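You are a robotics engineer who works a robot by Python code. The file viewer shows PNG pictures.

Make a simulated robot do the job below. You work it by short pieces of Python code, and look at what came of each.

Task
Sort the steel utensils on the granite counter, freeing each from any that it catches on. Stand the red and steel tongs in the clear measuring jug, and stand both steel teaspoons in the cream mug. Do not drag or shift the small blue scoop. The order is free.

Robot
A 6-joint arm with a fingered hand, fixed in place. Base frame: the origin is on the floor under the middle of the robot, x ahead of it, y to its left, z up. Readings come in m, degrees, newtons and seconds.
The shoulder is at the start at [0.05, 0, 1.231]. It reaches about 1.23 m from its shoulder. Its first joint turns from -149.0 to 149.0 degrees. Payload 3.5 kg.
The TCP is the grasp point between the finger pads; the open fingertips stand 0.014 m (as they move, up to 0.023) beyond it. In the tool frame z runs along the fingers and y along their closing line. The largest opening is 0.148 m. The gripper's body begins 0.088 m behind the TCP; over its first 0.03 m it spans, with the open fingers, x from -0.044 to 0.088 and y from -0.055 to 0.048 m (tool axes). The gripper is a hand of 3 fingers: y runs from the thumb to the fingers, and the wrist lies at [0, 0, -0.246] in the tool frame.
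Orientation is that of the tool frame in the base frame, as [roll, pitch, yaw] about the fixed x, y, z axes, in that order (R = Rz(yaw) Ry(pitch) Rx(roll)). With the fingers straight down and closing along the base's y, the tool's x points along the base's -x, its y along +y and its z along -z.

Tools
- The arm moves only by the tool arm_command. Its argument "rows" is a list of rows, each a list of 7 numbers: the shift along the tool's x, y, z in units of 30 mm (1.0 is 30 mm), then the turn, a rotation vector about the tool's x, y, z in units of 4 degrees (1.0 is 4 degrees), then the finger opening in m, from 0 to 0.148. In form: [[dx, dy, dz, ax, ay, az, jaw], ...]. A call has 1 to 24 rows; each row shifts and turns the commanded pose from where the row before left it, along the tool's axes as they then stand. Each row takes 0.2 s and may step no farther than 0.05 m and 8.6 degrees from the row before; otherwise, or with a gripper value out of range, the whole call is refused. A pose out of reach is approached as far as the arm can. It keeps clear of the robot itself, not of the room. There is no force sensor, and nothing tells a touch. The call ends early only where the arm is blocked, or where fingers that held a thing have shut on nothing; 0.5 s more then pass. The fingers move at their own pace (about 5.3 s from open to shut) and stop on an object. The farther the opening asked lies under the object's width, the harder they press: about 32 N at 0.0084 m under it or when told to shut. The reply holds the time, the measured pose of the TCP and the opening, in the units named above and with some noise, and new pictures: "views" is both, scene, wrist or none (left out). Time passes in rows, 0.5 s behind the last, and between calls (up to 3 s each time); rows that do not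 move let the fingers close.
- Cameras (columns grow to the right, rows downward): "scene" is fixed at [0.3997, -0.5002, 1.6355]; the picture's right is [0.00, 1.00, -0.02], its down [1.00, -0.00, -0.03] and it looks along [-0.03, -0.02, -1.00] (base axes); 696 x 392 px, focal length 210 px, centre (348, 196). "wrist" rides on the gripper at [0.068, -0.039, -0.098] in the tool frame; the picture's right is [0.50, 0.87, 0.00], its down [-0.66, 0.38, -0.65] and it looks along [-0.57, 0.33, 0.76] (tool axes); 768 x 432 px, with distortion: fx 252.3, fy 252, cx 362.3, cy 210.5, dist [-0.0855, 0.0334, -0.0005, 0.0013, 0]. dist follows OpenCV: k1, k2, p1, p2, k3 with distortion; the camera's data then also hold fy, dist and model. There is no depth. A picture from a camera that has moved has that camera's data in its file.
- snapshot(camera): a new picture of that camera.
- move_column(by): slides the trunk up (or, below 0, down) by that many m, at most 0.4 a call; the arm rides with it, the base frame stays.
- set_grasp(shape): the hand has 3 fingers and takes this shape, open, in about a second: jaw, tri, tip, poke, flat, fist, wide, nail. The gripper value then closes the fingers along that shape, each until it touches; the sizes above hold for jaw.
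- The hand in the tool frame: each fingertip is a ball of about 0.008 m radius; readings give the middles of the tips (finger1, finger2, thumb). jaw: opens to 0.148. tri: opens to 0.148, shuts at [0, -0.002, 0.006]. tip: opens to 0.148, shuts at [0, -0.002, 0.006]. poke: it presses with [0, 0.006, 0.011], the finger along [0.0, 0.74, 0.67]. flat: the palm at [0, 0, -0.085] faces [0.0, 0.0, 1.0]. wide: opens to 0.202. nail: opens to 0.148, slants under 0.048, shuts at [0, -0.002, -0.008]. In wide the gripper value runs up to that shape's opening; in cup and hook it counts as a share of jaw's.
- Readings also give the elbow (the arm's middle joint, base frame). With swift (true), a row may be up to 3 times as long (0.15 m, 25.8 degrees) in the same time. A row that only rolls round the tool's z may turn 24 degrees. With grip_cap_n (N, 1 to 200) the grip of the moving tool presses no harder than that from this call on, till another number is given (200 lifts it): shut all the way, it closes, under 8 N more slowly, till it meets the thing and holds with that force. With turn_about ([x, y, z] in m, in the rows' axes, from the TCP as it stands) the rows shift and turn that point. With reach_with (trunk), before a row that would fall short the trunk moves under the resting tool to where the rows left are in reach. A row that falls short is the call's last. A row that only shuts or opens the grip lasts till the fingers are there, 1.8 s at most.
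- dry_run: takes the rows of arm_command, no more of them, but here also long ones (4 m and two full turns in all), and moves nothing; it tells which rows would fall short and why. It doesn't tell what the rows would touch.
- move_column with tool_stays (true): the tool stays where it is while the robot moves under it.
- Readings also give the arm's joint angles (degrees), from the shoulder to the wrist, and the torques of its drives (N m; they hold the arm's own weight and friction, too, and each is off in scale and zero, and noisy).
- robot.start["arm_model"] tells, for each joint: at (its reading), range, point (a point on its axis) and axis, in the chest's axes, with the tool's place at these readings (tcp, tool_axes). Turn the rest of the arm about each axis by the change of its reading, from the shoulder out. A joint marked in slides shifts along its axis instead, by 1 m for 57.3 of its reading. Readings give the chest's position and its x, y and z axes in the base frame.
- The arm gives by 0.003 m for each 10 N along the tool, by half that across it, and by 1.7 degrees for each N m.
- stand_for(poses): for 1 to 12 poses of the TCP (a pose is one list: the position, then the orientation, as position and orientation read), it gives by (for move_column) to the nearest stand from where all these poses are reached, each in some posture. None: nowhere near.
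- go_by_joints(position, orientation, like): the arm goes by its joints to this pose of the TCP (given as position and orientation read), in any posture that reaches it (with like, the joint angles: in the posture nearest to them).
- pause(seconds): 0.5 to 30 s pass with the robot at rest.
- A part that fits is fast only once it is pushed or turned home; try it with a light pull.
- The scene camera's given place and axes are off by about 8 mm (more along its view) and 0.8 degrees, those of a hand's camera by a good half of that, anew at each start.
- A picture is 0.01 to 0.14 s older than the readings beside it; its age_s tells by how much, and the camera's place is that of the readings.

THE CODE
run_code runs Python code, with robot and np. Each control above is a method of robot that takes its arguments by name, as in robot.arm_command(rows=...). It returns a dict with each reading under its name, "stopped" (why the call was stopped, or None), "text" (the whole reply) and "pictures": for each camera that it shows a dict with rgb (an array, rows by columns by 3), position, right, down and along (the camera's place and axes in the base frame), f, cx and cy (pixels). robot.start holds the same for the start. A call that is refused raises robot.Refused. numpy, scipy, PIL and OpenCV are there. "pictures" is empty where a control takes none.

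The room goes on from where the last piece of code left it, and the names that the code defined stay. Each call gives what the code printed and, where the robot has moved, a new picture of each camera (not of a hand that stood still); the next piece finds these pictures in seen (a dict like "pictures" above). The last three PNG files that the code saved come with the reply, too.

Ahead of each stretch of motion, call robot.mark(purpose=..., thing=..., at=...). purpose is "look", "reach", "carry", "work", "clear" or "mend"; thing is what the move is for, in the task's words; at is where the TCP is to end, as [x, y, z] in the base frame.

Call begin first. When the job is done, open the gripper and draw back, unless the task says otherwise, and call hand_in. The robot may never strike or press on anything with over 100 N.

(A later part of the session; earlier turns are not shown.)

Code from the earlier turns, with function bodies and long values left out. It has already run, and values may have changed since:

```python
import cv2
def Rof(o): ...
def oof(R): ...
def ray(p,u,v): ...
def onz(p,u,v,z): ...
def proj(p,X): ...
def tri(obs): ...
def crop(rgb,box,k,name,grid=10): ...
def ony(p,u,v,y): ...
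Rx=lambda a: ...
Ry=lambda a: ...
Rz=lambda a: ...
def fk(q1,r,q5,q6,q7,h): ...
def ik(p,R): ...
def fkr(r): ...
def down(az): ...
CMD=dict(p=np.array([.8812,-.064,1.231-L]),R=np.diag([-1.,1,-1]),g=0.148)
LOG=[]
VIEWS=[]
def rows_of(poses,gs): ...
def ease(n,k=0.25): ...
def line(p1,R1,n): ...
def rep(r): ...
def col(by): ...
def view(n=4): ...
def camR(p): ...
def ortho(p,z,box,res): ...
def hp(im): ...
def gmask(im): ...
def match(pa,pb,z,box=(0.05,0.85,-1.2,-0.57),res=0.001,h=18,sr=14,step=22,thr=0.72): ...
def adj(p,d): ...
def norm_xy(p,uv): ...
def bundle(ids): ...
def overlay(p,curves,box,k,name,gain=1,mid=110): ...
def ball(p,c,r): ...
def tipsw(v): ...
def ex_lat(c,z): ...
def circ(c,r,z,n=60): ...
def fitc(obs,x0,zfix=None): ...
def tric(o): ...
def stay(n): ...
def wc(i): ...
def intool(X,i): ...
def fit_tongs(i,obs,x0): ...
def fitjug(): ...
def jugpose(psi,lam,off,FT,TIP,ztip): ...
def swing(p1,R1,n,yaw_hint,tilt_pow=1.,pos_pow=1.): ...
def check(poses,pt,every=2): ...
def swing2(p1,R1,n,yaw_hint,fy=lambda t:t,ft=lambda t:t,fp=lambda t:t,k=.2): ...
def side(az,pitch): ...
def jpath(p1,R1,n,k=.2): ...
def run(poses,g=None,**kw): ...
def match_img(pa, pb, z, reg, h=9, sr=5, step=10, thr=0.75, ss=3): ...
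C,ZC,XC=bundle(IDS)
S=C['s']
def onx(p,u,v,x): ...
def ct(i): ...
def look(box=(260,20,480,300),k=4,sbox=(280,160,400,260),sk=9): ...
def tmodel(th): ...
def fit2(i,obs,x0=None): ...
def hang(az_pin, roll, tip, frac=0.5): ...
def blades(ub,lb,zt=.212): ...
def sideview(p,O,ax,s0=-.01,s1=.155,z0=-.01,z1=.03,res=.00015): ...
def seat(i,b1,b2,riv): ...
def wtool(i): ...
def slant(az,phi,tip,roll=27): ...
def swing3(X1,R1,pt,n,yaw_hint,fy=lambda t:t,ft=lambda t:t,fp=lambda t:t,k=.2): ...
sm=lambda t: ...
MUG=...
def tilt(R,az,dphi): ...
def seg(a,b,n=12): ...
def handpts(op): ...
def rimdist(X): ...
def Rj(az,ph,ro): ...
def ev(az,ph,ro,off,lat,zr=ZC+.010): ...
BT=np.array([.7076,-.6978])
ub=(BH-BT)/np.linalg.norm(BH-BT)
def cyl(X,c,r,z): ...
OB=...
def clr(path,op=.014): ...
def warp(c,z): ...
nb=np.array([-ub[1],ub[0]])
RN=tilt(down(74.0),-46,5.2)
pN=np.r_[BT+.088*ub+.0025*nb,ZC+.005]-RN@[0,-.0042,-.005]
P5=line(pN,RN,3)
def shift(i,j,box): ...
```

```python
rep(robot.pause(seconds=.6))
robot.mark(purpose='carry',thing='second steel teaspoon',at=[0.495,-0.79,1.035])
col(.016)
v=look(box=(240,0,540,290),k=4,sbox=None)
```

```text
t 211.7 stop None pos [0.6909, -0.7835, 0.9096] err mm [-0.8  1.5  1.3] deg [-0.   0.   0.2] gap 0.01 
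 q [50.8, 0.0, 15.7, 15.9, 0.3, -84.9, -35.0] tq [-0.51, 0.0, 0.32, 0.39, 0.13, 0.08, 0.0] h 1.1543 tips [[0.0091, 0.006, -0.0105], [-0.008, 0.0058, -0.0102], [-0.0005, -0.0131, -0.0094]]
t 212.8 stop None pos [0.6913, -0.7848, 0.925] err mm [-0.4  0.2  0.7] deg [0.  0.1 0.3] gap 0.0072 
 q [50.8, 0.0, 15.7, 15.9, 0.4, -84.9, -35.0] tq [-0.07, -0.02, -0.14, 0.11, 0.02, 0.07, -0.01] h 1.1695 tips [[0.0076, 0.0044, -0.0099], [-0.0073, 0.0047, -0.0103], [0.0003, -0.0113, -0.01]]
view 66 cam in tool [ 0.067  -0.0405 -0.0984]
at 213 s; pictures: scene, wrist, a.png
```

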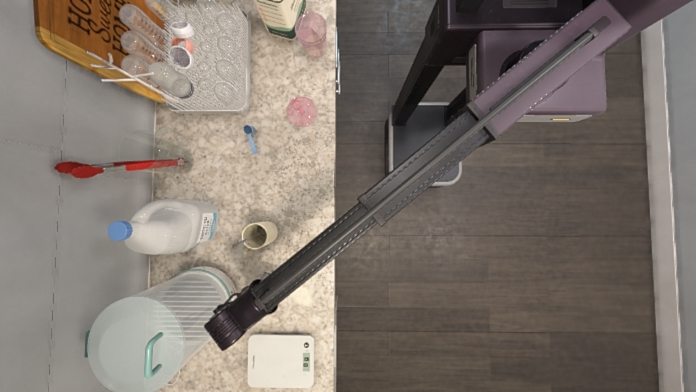

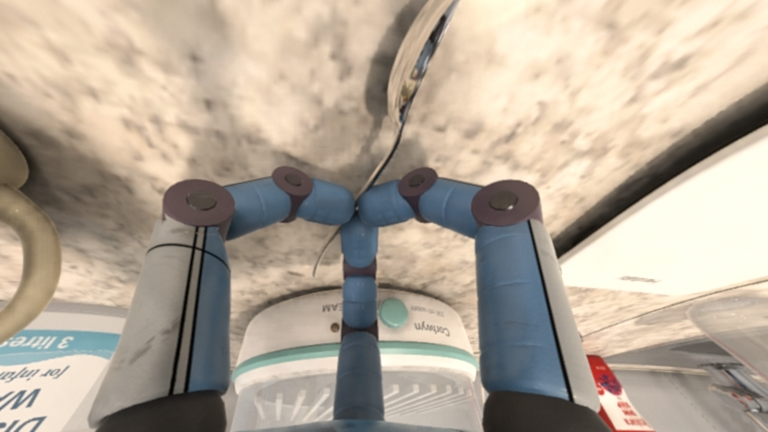

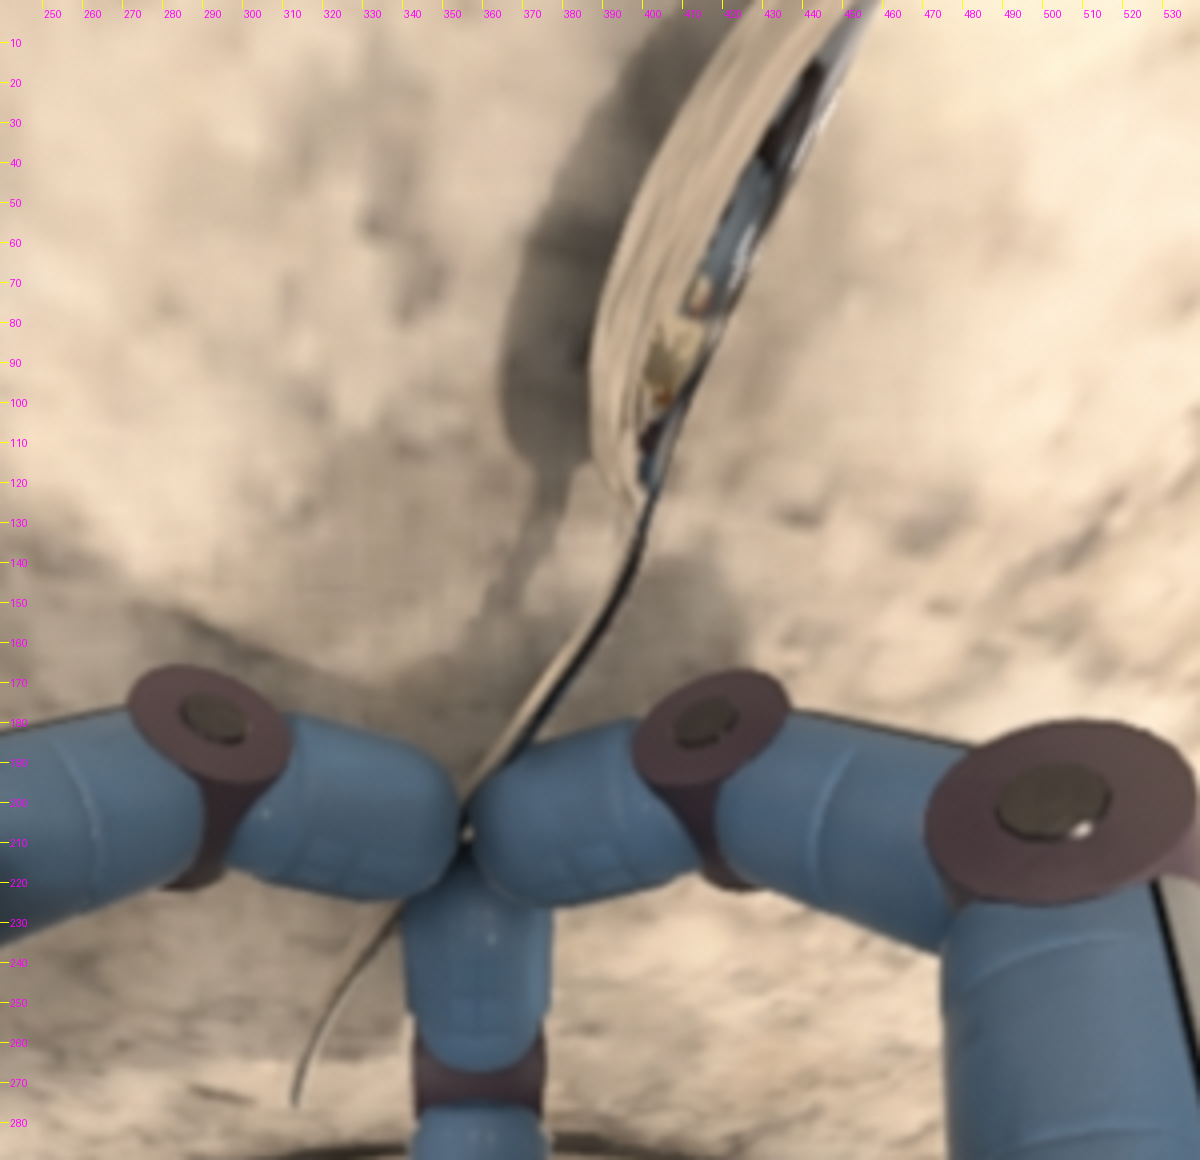

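```python
col(.03)
v=look(box=(240,0,540,290),k=4,sbox=(220,260,320,350),sk=9)
```

```text
t 213.7 stop None pos [0.6913, -0.7838, 0.9566] err mm [-0.4  1.2  2.3] deg [0.  0.1 0.3] gap 0.0068 
 q [50.9, 0.0, 15.7, 15.9, 0.3, -84.9, -35.1] tq [0.17, -0.02, 0.24, 0.21, 0.01, 0.07, 0.0] h 1.2 tips [[0.0078, 0.005, -0.0088], [-0.0073, 0.0047, -0.0103], [0.0003, -0.0113, -0.01]]
view 67 cam in tool [ 0.0665 -0.0406 -0.1006]
at 214 s; pictures: scene, wrist, a.png, b.png
```

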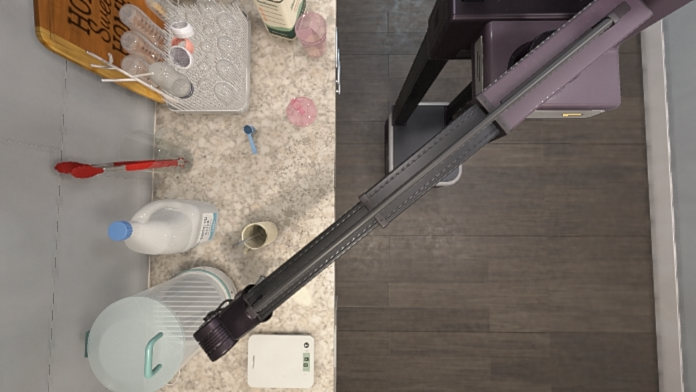

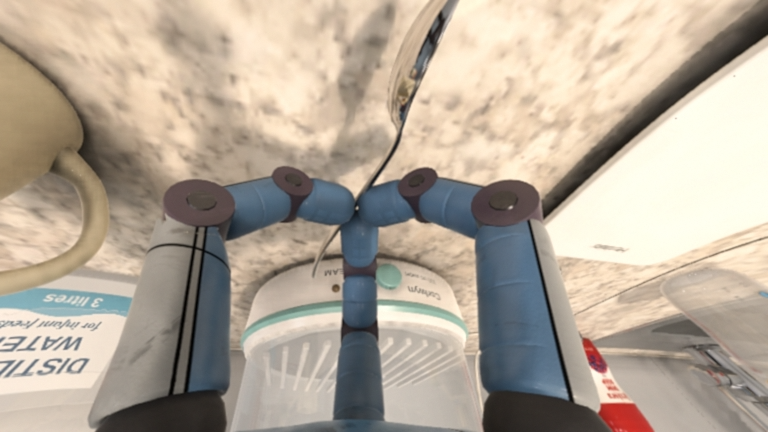

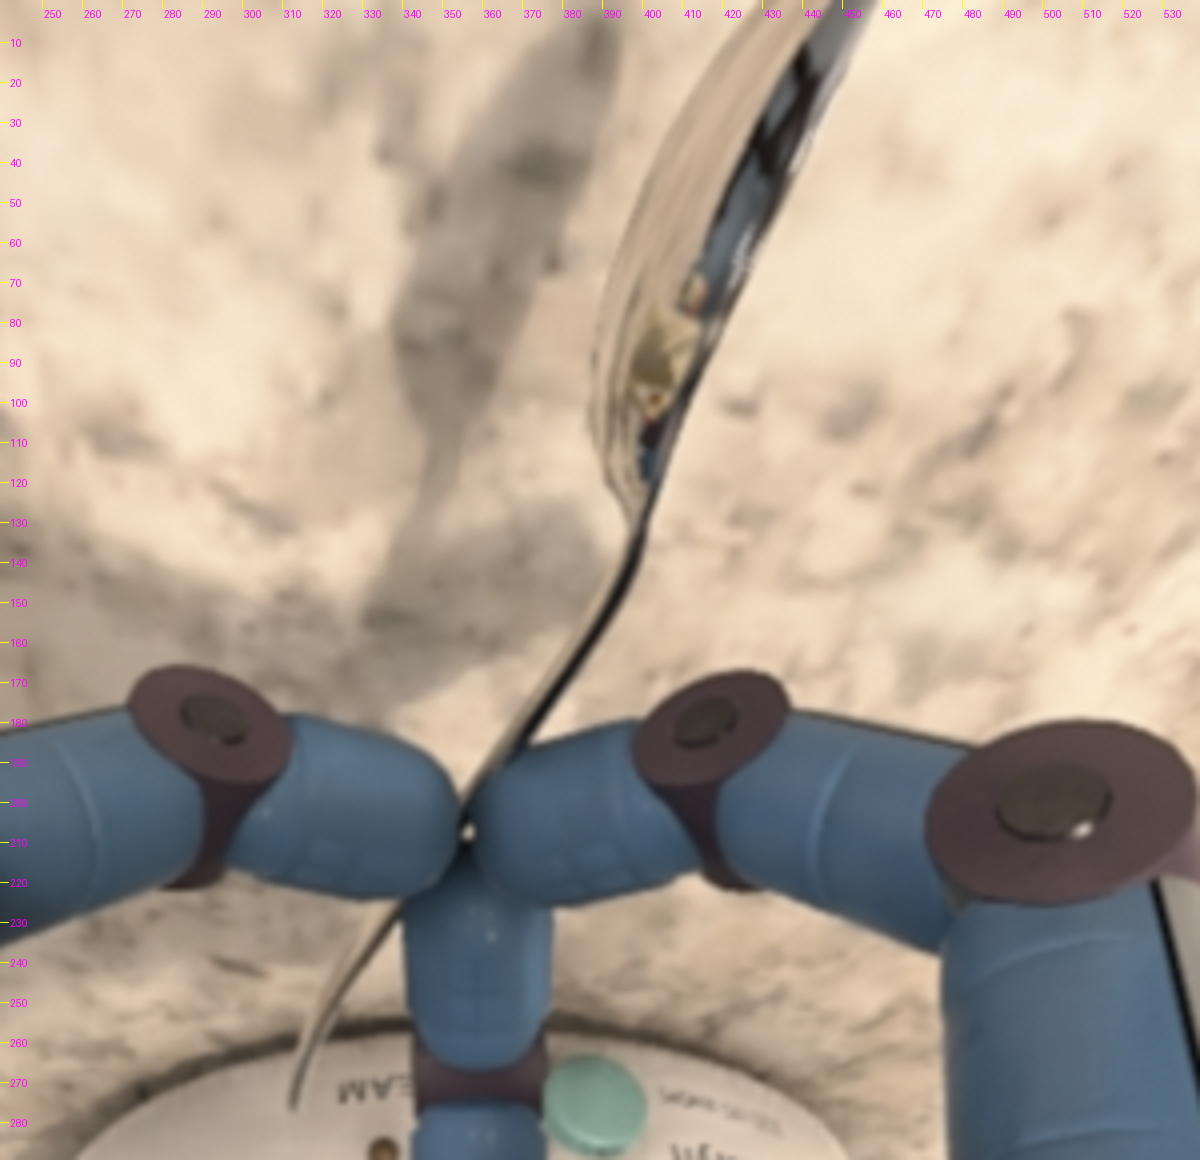

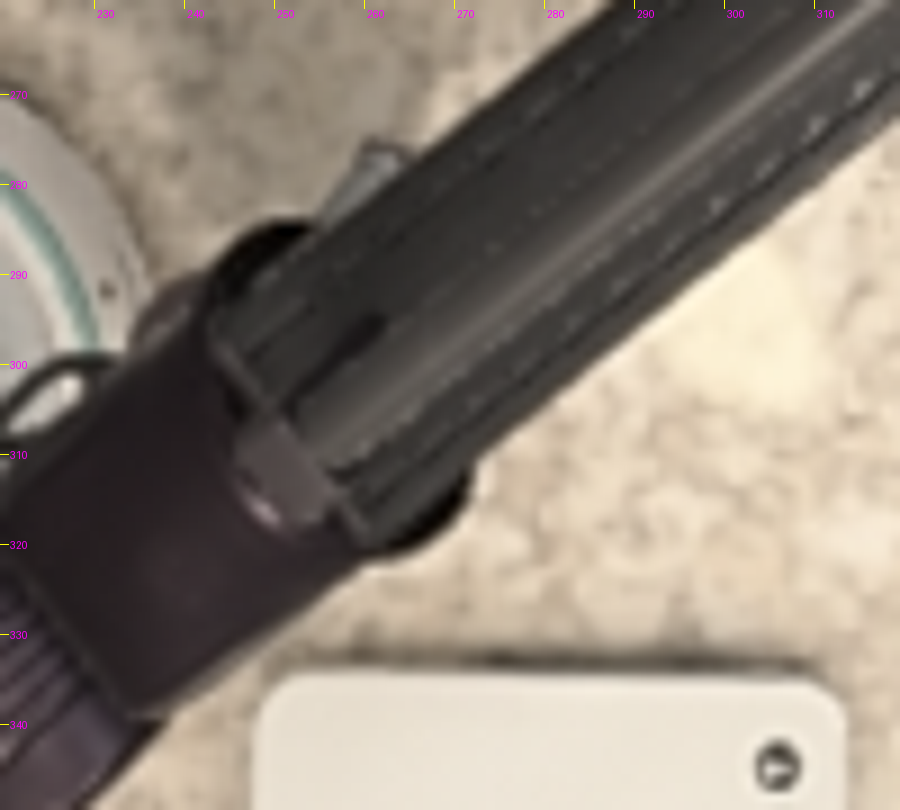

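```python
c=ct(67)
for nm,(u,w) in dict(neck=(398,133),end=(313.5,276),top=(452,0),mid=(368,187)).items():
    o,d=ray(c,u,w);print(nm,[(o+d*(zz-o[2])/d[2]).round(4) for zz in(-.012,-.006,0)])
ATOP,e=tri([(S,232,246.5),(wtool(50),17,34)]);print('A top',ATOP,e)
print('A rim',onz(S,243,241,1.004),'A neck',onz(S,258,233.5,.958))
crop(VIEWS[50]['rgb'],(0,10,120,180),6,'a.png')
```

```text
neck [array([ 0.0417, -0.0067, -0.012 ]), array([ 0.0399, -0.0046, -0.006 ]), array([ 0.038 , -0.0024,  0.    ])]
end [array([-0.0495,  0.0008, -0.012 ]), array([-0.0581,  0.0035, -0.006 ]), array([-0.0667,  0.0062,  0.    ])]
top [array([ 0.0782, -0.0155, -0.012 ]), array([ 0.0791, -0.014 , -0.006 ]), array([ 0.08  , -0.0126,  0.    ])]
mid [array([ 0.0174, -0.004 , -0.012 ]), array([ 0.0138, -0.0016, -0.006 ]), array([0.0101, 0.0007, 0.    ])]
A top [ 0.532  -0.8379  1.0389] [array([-0.1,  0.1]), array([-0.2,  0.2])]
A rim [ 0.5222 -0.8243  1.004 ] A neck [ 0.5059 -0.7994  0.958 ]
at 214 s; pictures: a.png
```

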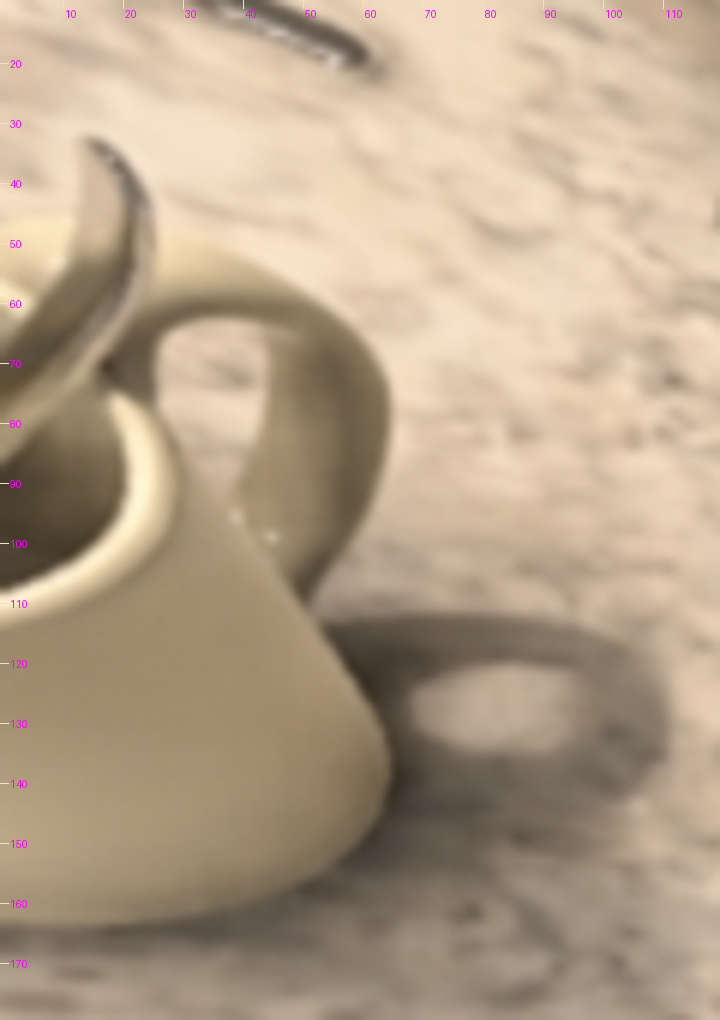

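```python
def nailpts(op):
    P=[];r=[]
    for d in ([0,-1],[.866,.5],[-.866,.5]):
        d=np.array(d)
        J=[(0.037,-0.085,.012),(0.0515+.65*op,-0.041,.012),(0.0315+.95*op,-0.0155,.010),(0.0098+op,-0.009,.009)]
        for a,b in zip(J[:-1],J[1:]):
            for s in seg(a,b,7): P.append([*(d*s[0]),s[1]]);r.append(s[2])
    P+=[[.068,-.039,-.1],[0,0,-.115]];r+=[.024,.055]
    return np.array(P),np.array(r)
BTIP=np.array([.088,-.015,-.001]);BNECK=np.array([.039,-.004,-.004]);BEND=np.array([-.051,.001,-.011]);BCOM=np.array([.031,-.007,-.005])
wv=np.array([0,.37,.93]);tt=np.linspace(0,2*np.pi,20)
BOWL=(BTIP+BNECK)/2+np.cos(tt)[:,None]*(BTIP-BNECK)/2+np.sin(tt)[:,None]*wv*.0145
BP=np.r_[BOWL,[(BTIP+BNECK)/2+[0,-.008,.003]],seg(BNECK,BEND,12)]
AP=np.r_[seg(ATOP,[.521,-.822,1.004],8),seg([.521,-.822,1.004],[.506,-.797,.958],10),seg([.503,-.79,.95],[.492,-.77,.928],5)];AR=np.r_[[.005]*8,[.004]*10,[.012]*5]
def mugd(X):return np.hypot(np.hypot(X[:,0]-MUG[0],X[:,1]-MUG[1])-.039,np.maximum(X[:,2]-1.0024,0))-.0025
def Rm_(az,ph,ro):return tilt(down(az+180),az,90-ph)@Rz(ro)
Hn,Hr=[np.concatenate(x) for x in zip(nailpts(0),nailpts(.009))]
def evm(az,ph,ro,dx,dy,zt):
    R=Rm_(az,ph,ro);p=np.r_[MUG[0]+dx,MUG[1]+dy,zt]-R@BTIP
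    H_=p+Hn@R.T;B_=p+BP@R.T
    dA=lambda X:(np.linalg.norm(X[:,None]-AP,axis=2)-AR).min(1)
    ax=R@(BEND-BTIP);lean=np.degrees(np.arccos(ax[2]/np.linalg.norm(ax)))
    return p,R,np.array([(mugd(H_)-Hr).min(),(dA(H_)-Hr).min(),mugd(B_).min(),dA(B_).min(),np.hypot(*((p+R@BCOM)[:2]-MUG[:2]))]),lean,np.degrees(np.arctan2(ax[1],ax[0]))
from scipy.optimize import minimize
for az in(-160,-140,-120,-100,-80):
    best=None
    for x0 in([20,15,0,0,.98],[10,25,-.01,0,.98],[25,25,.01,.01,.98]):
        def f(x):
            p,R,c,lean,_=evm(az,x[0],x[1],x[2]/1e3,x[3]/1e3,x[4]/1e3)
            return x[4]+2e4*(np.maximum([.007,.007,.006,.005]-c[:4],0).sum()+max(c[4]-.016,0)+max(np.hypot(x[2],x[3])/1e3-.024,0))+max(lean-22,0)*2
        o=minimize(f,np.array(x0)*[1,1,1e3,1e3,1e3],method='Nelder-Mead',options=dict(maxiter=900,initial_simplex=np.array(x0)*[1,1,1e3,1e3,1e3]+np.r_[np.zeros((1,5)),np.eye(5)*6]))
        if best is None or o.fun<best.fun:best=o
    x=best.x;p,R,c,lean,la=evm(az,x[0],x[1],*(x[2:]/1e3));print(az,x.round(1),c.round(4),round(lean),round(la),p.round(3),ik(p,R).round(2))
```

```text
-160 [ 18.   24.   17.2   5.6 960.6] [0.007  0.0171 0.0089 0.0062 0.016 ] 22 147 [ 0.489 -0.772  1.043] [  46.43    0.96  -70.46 -112.35   31.65    1.12]
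-140 [ 15.9  25.5  21.7   7.3 959.8] [0.0074 0.023  0.006  0.0091 0.0135] 22 160 [ 0.493 -0.779  1.042] [ 45.15   0.88 -74.06 -94.67  26.79   1.11]
-120 [ 15.7  25.6  20.2   8.7 959.3] [0.007  0.0261 0.009  0.0083 0.0079] 22 180 [ 0.492 -0.789  1.042] [ 46.17   0.81 -73.74 -74.44  21.13   1.11]
-100 [ 17.3  24.5  11.5  20.1 959.4] [0.007  0.0355 0.006  0.0104 0.0126] 22 -155 [ 0.49  -0.791  1.041] [ 49.38   0.74 -68.07 -52.72  10.82   1.11]
-80 [ 14.7  26.1  11.8  20.9 959.1] [0.007  0.0377 0.0074 0.0136 0.0089] 22 -143 [ 0.496 -0.795  1.042] [ 54.17   0.69 -59.   -29.46  -1.47   1.1 ]
at 214 s; pictures: none, as the robot has not moved
```

```python
pM,RM,c,lean,la=evm(-115,16,25,.018,.011,.960);print(c,lean,la,pM,ik(pM,RM))
tipM=pM+RM@BTIP
P6_=swing3(tipM,RM,BTIP,22,-30,fp=lambda t:t**1.5,k=.3)
check(P6_,BTIP,2)
for k,o in OB.items():print(k,np.round([min((cyl(p+Hn@R.T,*o)-Hr).min(),9) for p,R in P6_],2))
print('spoon-mug',np.round([mugd(p+BP@R.T).min() for p,R in P6_],3))
print('hand-A',np.round([((np.linalg.norm((p+Hn@R.T)[:,None]-AP,axis=2)-AR).min(1)-Hr).min() for p,R in P6_],3))
```

```text
[0.0074 0.0281 0.0095 0.0093 0.0081] 21.678828815595672 -173.6291917798159 [ 0.4914 -0.7903  1.0425] [ 46.7918   0.7906 -72.8386 -69.0929  18.7113   1.1102]
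max step 0.02197506590289283 5.095079372218448
[ 0.69  -0.785  0.955] [ 0.701 -0.697  0.949] [ 50.71   0.99  -0.36 -83.65 -34.02   1.2 ]
[ 0.683 -0.785  0.957] [ 0.698 -0.698  0.945] [ 50.4    0.97  -2.97 -80.28 -31.45   1.2 ]
[ 0.669 -0.786  0.964] [ 0.688 -0.702  0.941] [ 49.91   0.94  -8.04 -75.18 -26.8    1.2 ]
[ 0.645 -0.788  0.978] [ 0.672 -0.71   0.942] [ 49.22   0.9  -16.07 -69.68 -19.85   1.2 ]
[ 0.619 -0.789  0.997] [ 0.65 -0.72  0.95] [ 48.48   0.87 -25.63 -65.79 -11.98   1.2 ]
[ 0.59  -0.789  1.021] [ 0.626 -0.731  0.963] [ 47.73   0.84 -36.32 -63.8   -3.67   1.2 ]
[ 0.561 -0.789  1.05 ] [ 0.598 -0.744  0.983] [ 47.1    0.82 -47.51 -63.72   4.37   1.2 ]
[ 0.532 -0.789  1.082] [ 0.568 -0.757  1.007] [ 46.7    0.8  -58.51 -65.25  11.39   1.2 ]
[ 0.509 -0.789  1.109] [ 0.544 -0.768  1.029] [ 46.65   0.79 -66.6  -67.21  15.81   1.2 ]
[ 0.496 -0.79   1.126] [ 0.528 -0.775  1.044] [ 46.74   0.79 -71.3  -68.6   18.04   1.2 ]
[ 0.491 -0.79   1.131] [ 0.523 -0.778  1.049] [ 46.79   0.79 -72.84 -69.09  18.71   1.2 ]
every row is in reach
fingertips at the last pose, as now bent (base frame): [[0.502, -0.784, 1.13], [0.495, -0.784, 1.144], [0.486, -0.776, 1.131]]
tongs [0.41 0.41 0.41 0.41 0.41 0.41 0.4  0.4  0.39 0.38 0.38 0.37 0.37 0.36
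 0.36 0.35 0.35 0.35 0.34 0.34 0.34 0.34]
bot [0.17 0.17 0.17 0.17 0.17 0.17 0.16 0.16 0.15 0.15 0.14 0.14 0.14 0.13
 0.13 0.13 0.14 0.14 0.14 0.14 0.14 0.14]
bot2 [0.23 0.23 0.23 0.23 0.23 0.22 0.22 0.21 0.21 0.2  0.2  0.19 0.19 0.18
 0.18 0.18 0.18 0.18 0.18 0.18 0.18 0.18]
mug [ 0.07  0.07  0.07  0.06  0.06  0.05  0.05  0.04  0.03  0.02  0.01  0.
 -0.01 -0.01 -0.    0.01  0.02  0.03  0.04  0.05  0.05  0.05]
ster [0.02 0.02 0.02 0.03 0.03 0.03 0.04 0.05 0.06 0.07 0.08 0.1  0.11 0.12
 0.13 0.13 0.14 0.14 0.14 0.15 0.15 0.15]
spoon-mug [0.136 0.134 0.131 0.126 0.118 0.108 0.095 0.081 0.069 0.059 0.053 0.048
 0.045 0.04  0.029 0.023 0.02  0.025 0.033 0.041 0.046 0.047]
hand-A [0.107 0.106 0.105 0.103 0.101 0.098 0.092 0.086 0.08  0.072 0.063 0.054
 0.049 0.048 0.053 0.057 0.062 0.066 0.07  0.073 0.076 0.076]
at 214 s; pictures: scene, wrist
```

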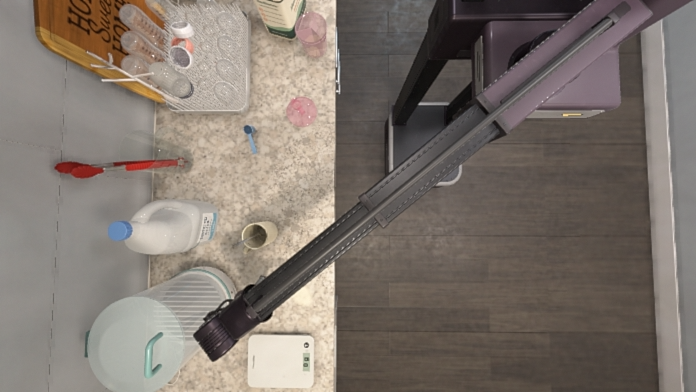

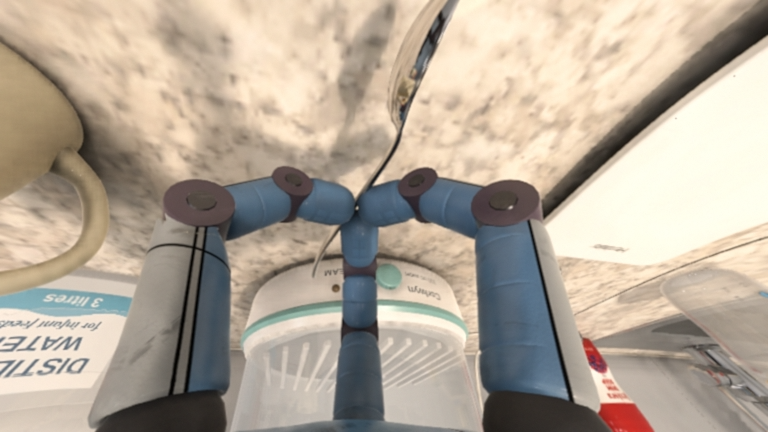

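```python
fe=lambda t:1-(1-t)**1.25
P6_=swing3(tipM,RM,BTIP,24,-30,fp=lambda t:t**1.8,ft=fe,fy=fe,k=.3)
check(P6_,BTIP,4)
dA=lambda X:(np.linalg.norm(X[:,None]-AP,axis=2)-AR).min(1)
cl=np.array([[mugd(p+BP@R.T).min(),(mugd(p+Hn@R.T)-Hr).min(),dA(p+BP@R.T).min(),(dA(p+Hn@R.T)-Hr).min(),cyl(p+BP@R.T,*OB['ster']).min()+.01] for p,R in P6_]).min(0);print(cl)
assert cl.min()>.025
run(P6_)
v=look(box=(0,0,768,432),k=2,sbox=(190,190,300,290),sk=10)
```

```text
max step 0.02010103465026823 5.4713622496539
[ 0.686 -0.784  0.957] [ 0.7   -0.697  0.945] [ 50.21   0.97  -3.16 -80.11 -31.12   1.2 ]
[ 0.659 -0.781  0.979] [ 0.686 -0.704  0.943] [ 48.11   0.9  -17.16 -69.6  -18.17   1.2 ]
[ 0.615 -0.776  1.024] [ 0.65  -0.72   0.965] [ 45.7    0.85 -38.32 -64.89  -1.02   1.2 ]
[ 0.562 -0.776  1.08 ] [ 0.598 -0.744  1.005] [ 44.71   0.81 -58.1  -66.78  12.03   1.2 ]
[ 0.511 -0.784  1.122] [ 0.544 -0.768  1.04 ] [ 45.83   0.8  -70.32 -69.1   17.86   1.2 ]
[ 0.491 -0.79   1.131] [ 0.523 -0.778  1.049] [ 46.79   0.79 -72.84 -69.09  18.71   1.2 ]
every row is in reach
fingertips at the last pose, as now bent (base frame): [[0.502, -0.784, 1.13], [0.495, -0.784, 1.143], [0.487, -0.776, 1.131]]
[0.0328 0.0389 0.0471 0.0739 0.0516]
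t 218.8 stop None pos [0.4919, -0.7895, 1.132] err mm [0.5 0.8 0.7] deg [ 0.1 -0.1  0.3] gap 0.0068 
 q [46.8, 0.0, 9.9, 10.1, -72.7, -68.9, 18.7] tq [0.4, -0.05, -0.08, -0.09, -0.97, 0.18, -0.03] h 1.2002 tips [[0.0078, 0.005, -0.0088], [-0.0073, 0.0047, -0.0103], [0.0003, -0.0113, -0.01]]
view 68 cam in tool [ 0.0675 -0.0386 -0.0973]
at 219 s; pictures: scene, wrist, a.png, b.png
```

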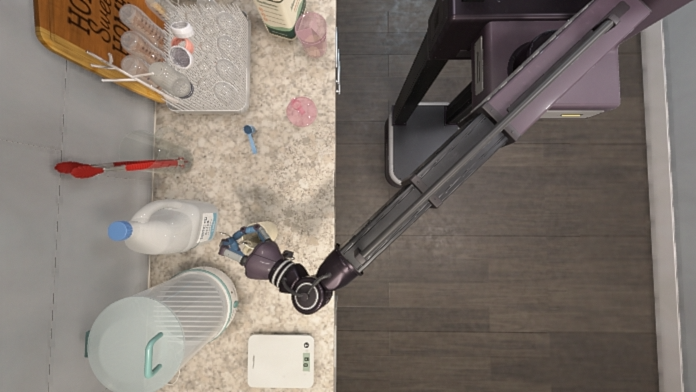

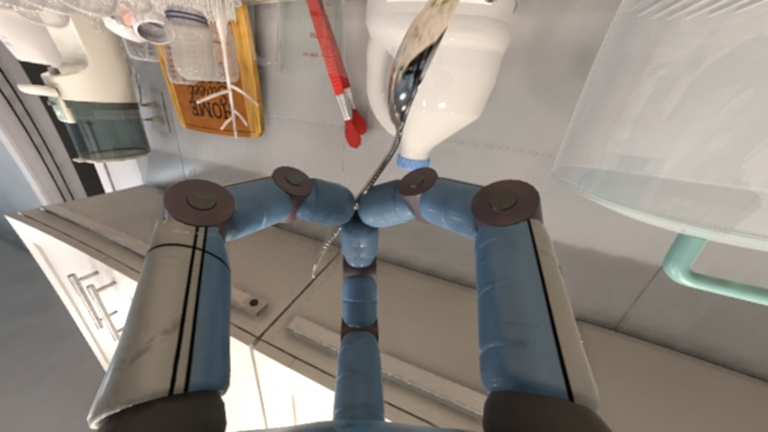

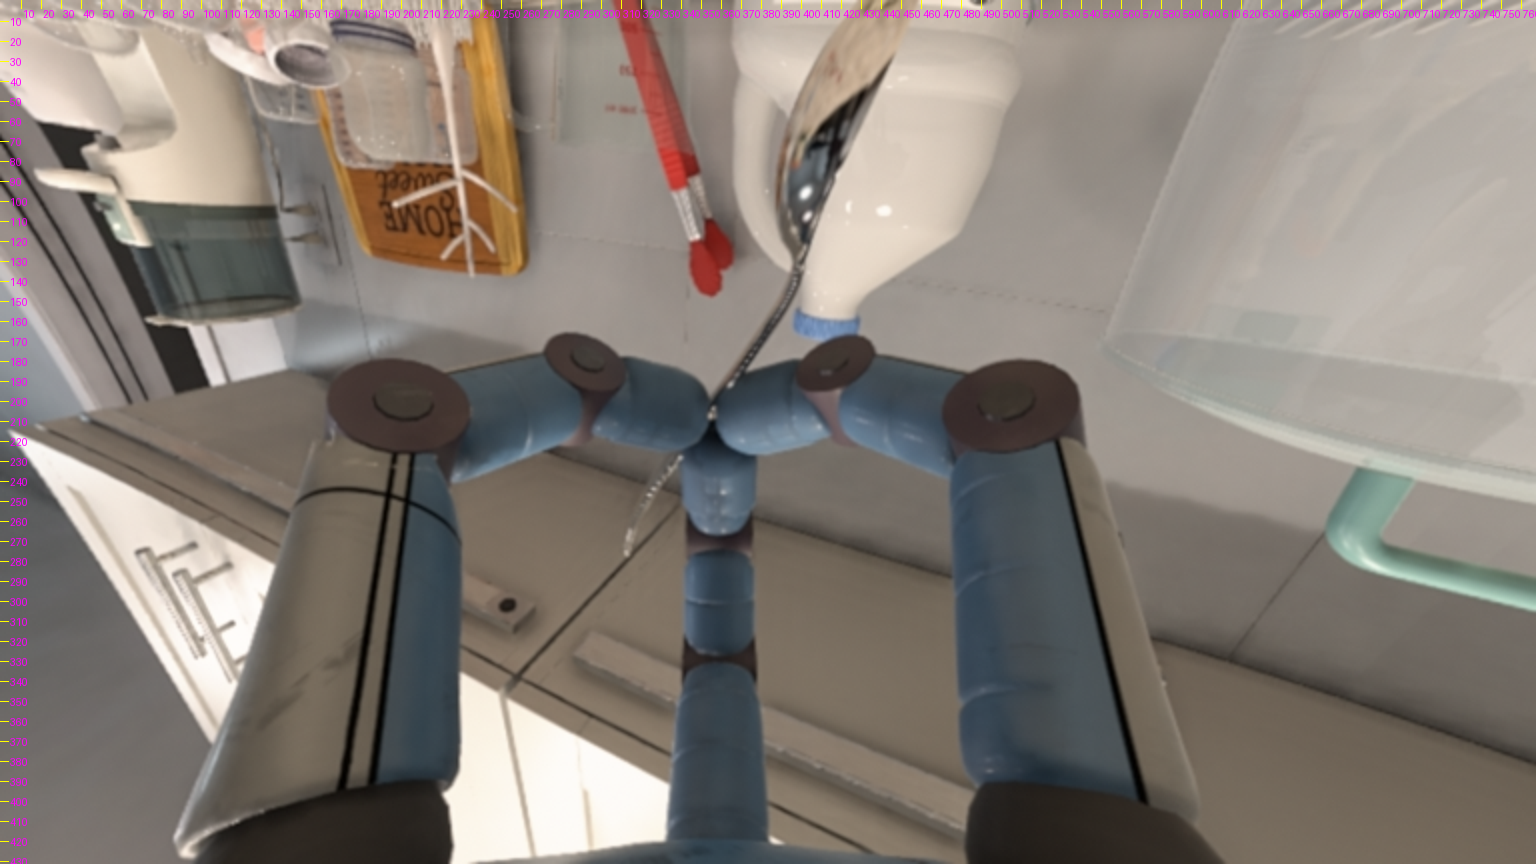

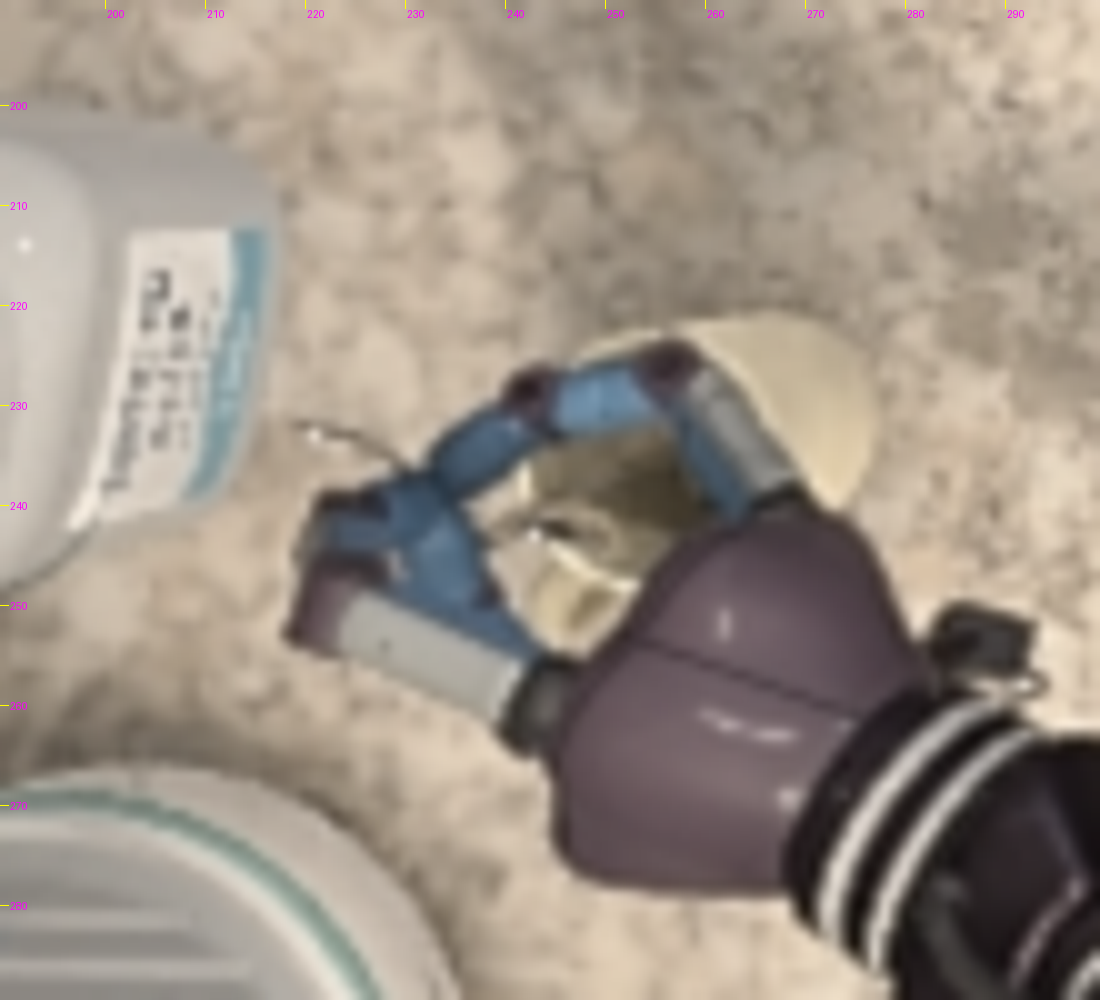

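```python
r=LOG[-1];pp=np.array(r['position']);RR=Rof(r['orientation'])
X,e=tri([(S,218.3,231.7),(wtool(68),313,277.5)]);print('end',intool(X,68),e)
print(proj(S,pp+np.array([BEND,BNECK,BTIP])@RR.T))
overlay({**S,'rgb':VIEWS[68]['scene']},[pp+BP@RR.T],(210,215,275,260),16,'a.png')
crop(VIEWS[68]['scene'],(210,215,275,260),16,'b.png')
crop(VIEWS[54]['scene'],(210,215,275,260),16,'c.png')
```

```text
end [-0.056   0.0028 -0.0086] [array([ 0. , -0.1]), array([0.3, 0.1])]
[[221.0456 232.2774]
 [240.7154 242.5432]
 [251.408  244.5456]]
at 219 s; pictures: a.png, b.png, c.png
```

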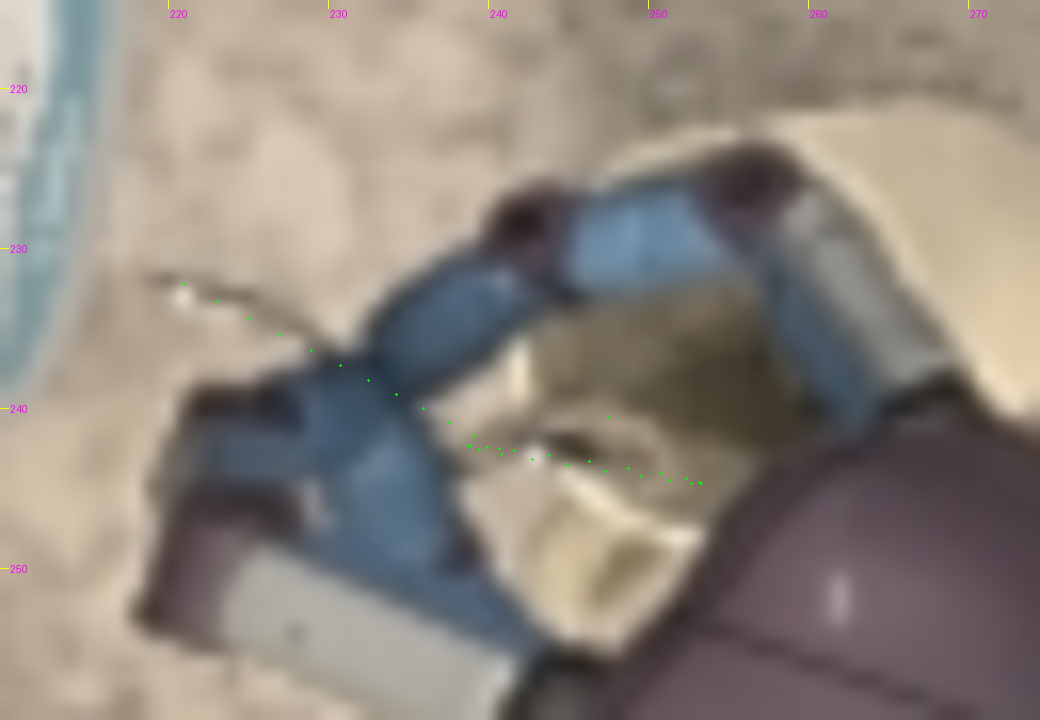

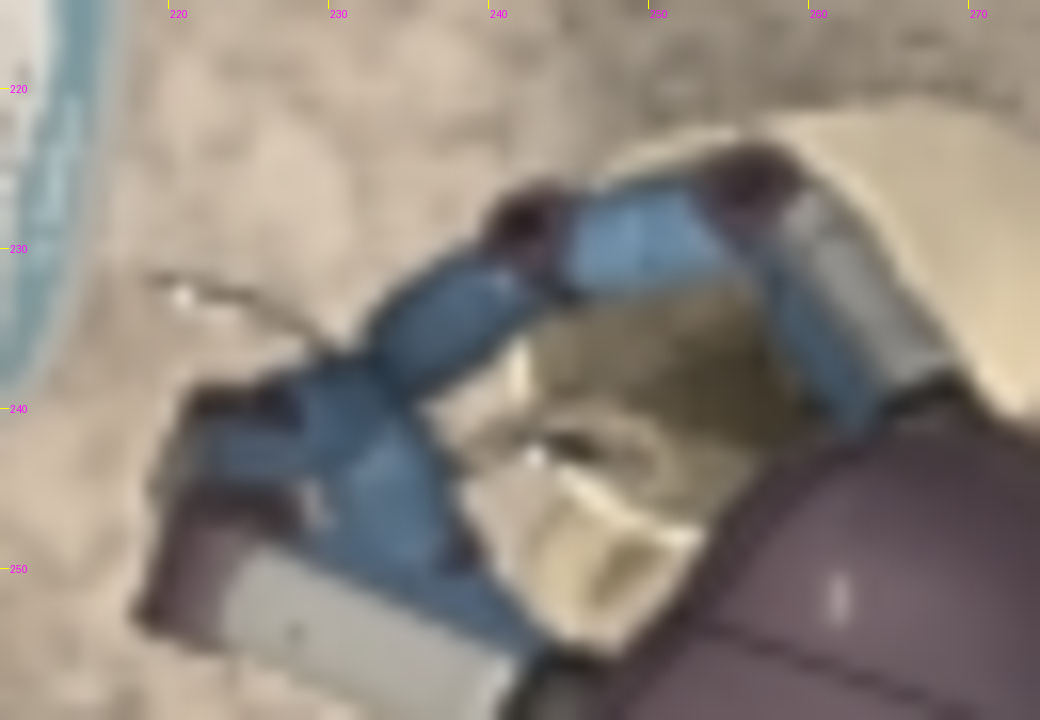

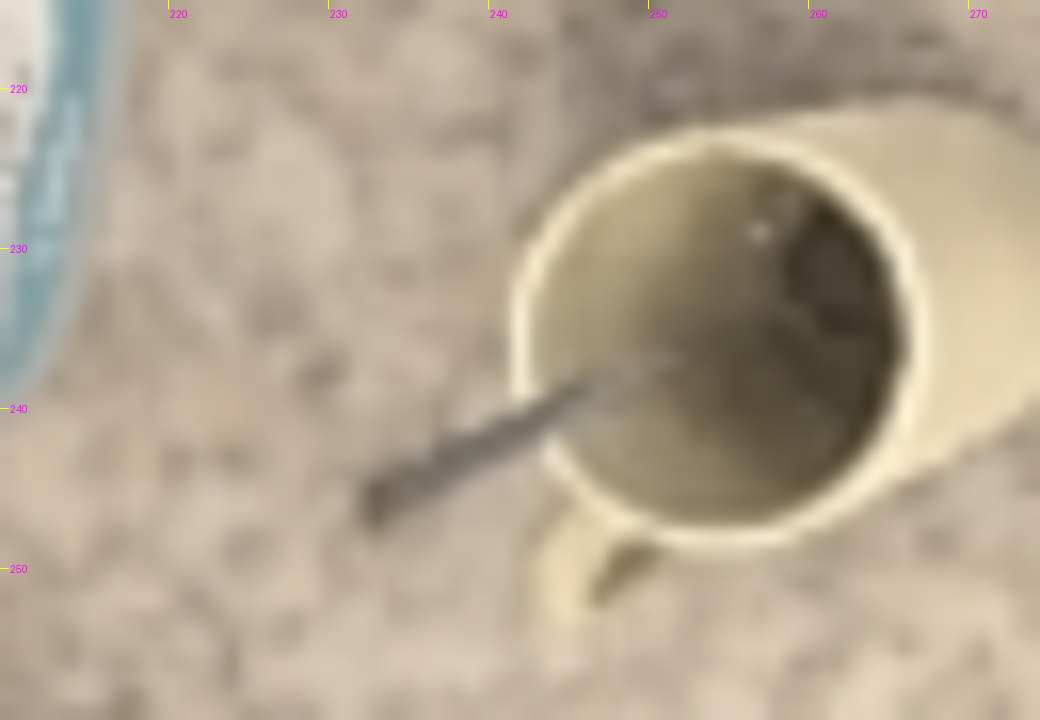

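```python
col(-.088)
v=look(box=(160,0,600,300),k=3,sbox=(210,200,300,280),sk=12)
overlay(wtool(69),[circ(MUG,.04,1.0044)],(160,0,600,300),3,'a.png')
```

```text
t 220.3 stop None pos [0.4908, -0.7896, 1.0455] err mm [-0.6  0.7  2.2] deg [ 0.1 -0.1  0.3] gap 0.0068 
 q [46.8, 0.0, 9.9, 10.1, -72.7, -68.9, 18.7] tq [0.33, -0.04, 0.35, 0.32, -0.84, 0.11, -0.05] h 1.1127 tips [[0.0078, 0.005, -0.0088], [-0.0073, 0.0047, -0.0103], [0.0003, -0.0113, -0.01]]
view 69 cam in tool [ 0.0673 -0.0389 -0.0979]
at 220 s; pictures: scene, wrist, b.png, a.png
```

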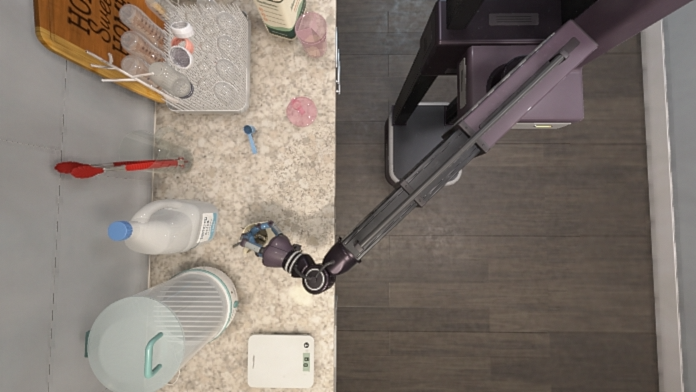

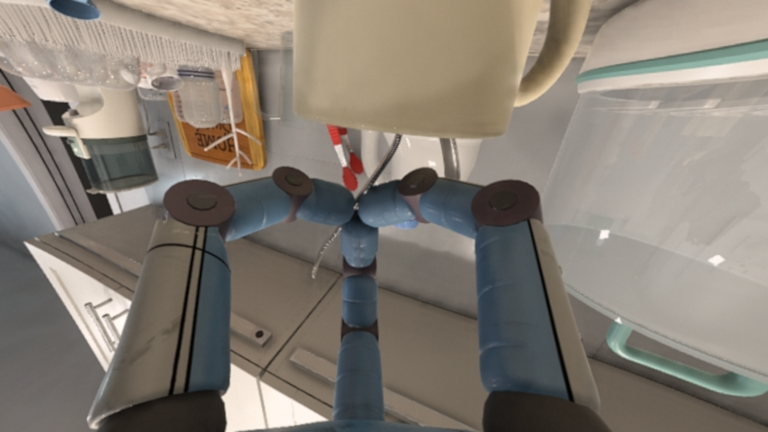

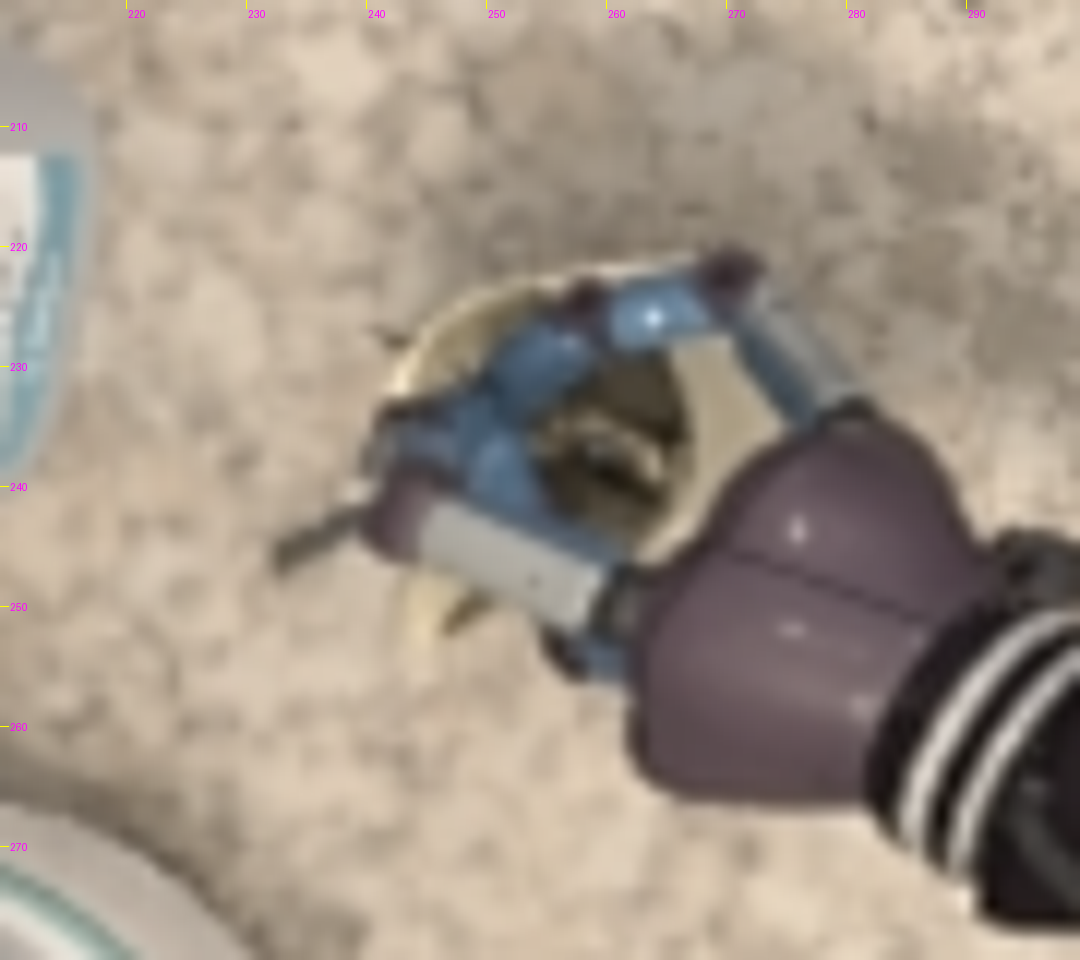

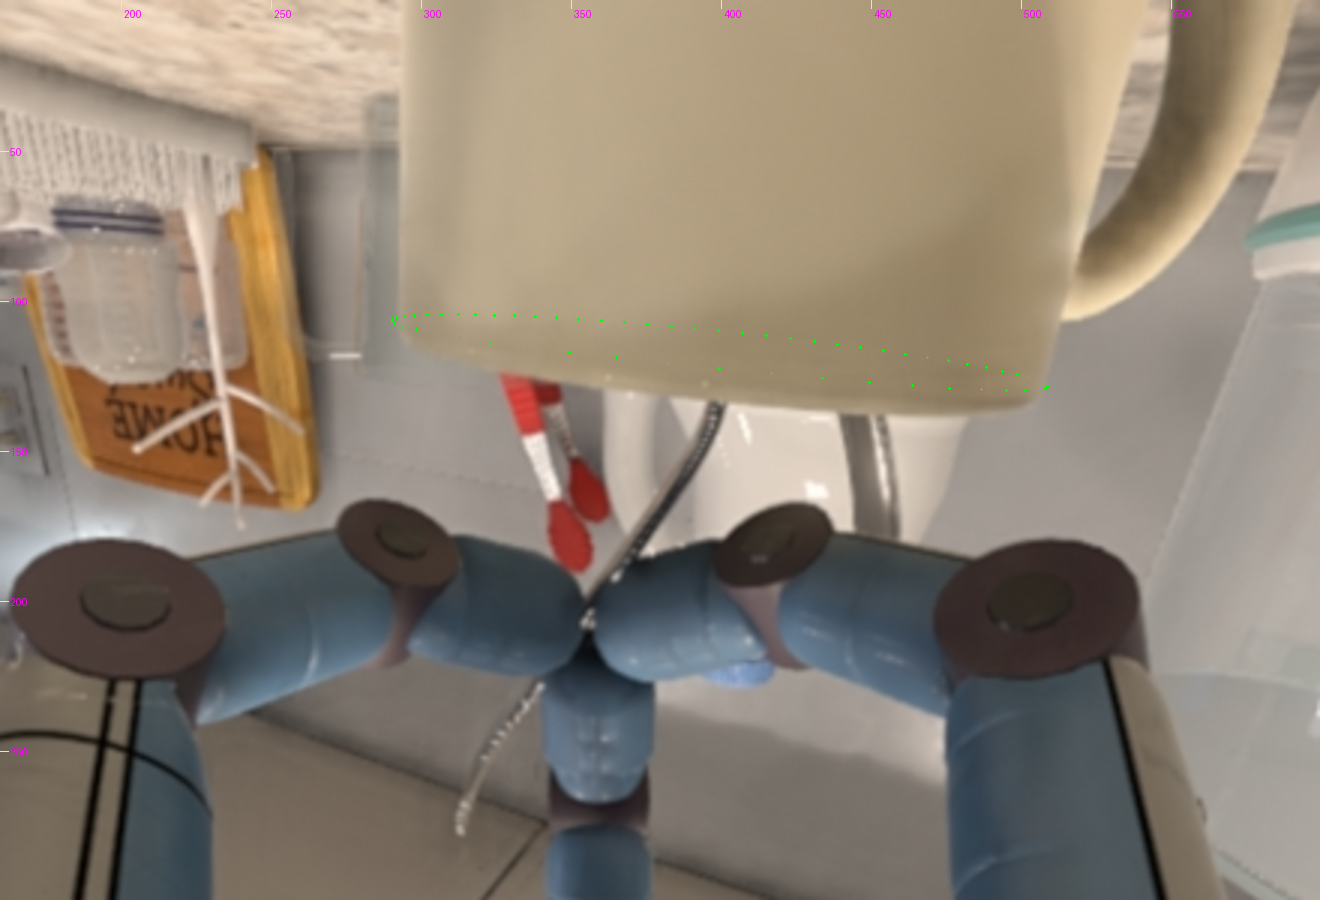

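```python
robot.mark(purpose='clear',thing='second steel teaspoon',at=[0.50,-0.62,1.16])
run(stay(4),g=[.013,.016,.02,.02])
v=look(box=(160,0,600,300),k=3,sbox=(210,200,300,280),sk=12)
```

```text
t 221.9 stop None pos [0.4908, -0.7899, 1.0454] err mm [-0.6  0.4  2.1] deg [ 0.1 -0.1  0.3] gap 0.0194 
 q [46.8, 0.0, 9.9, 10.1, -72.7, -68.9, 18.7] tq [0.01, -0.03, 0.11, 0.05, -0.89, 0.09, -0.01] h 1.1128 tips [[0.0156, 0.0088, -0.0082], [-0.0161, 0.0086, -0.0073], [-0.0002, -0.0179, -0.0073]]
view 70 cam in tool [ 0.0673 -0.0388 -0.0977]
at 222 s; pictures: scene, wrist, a.png, b.png
```

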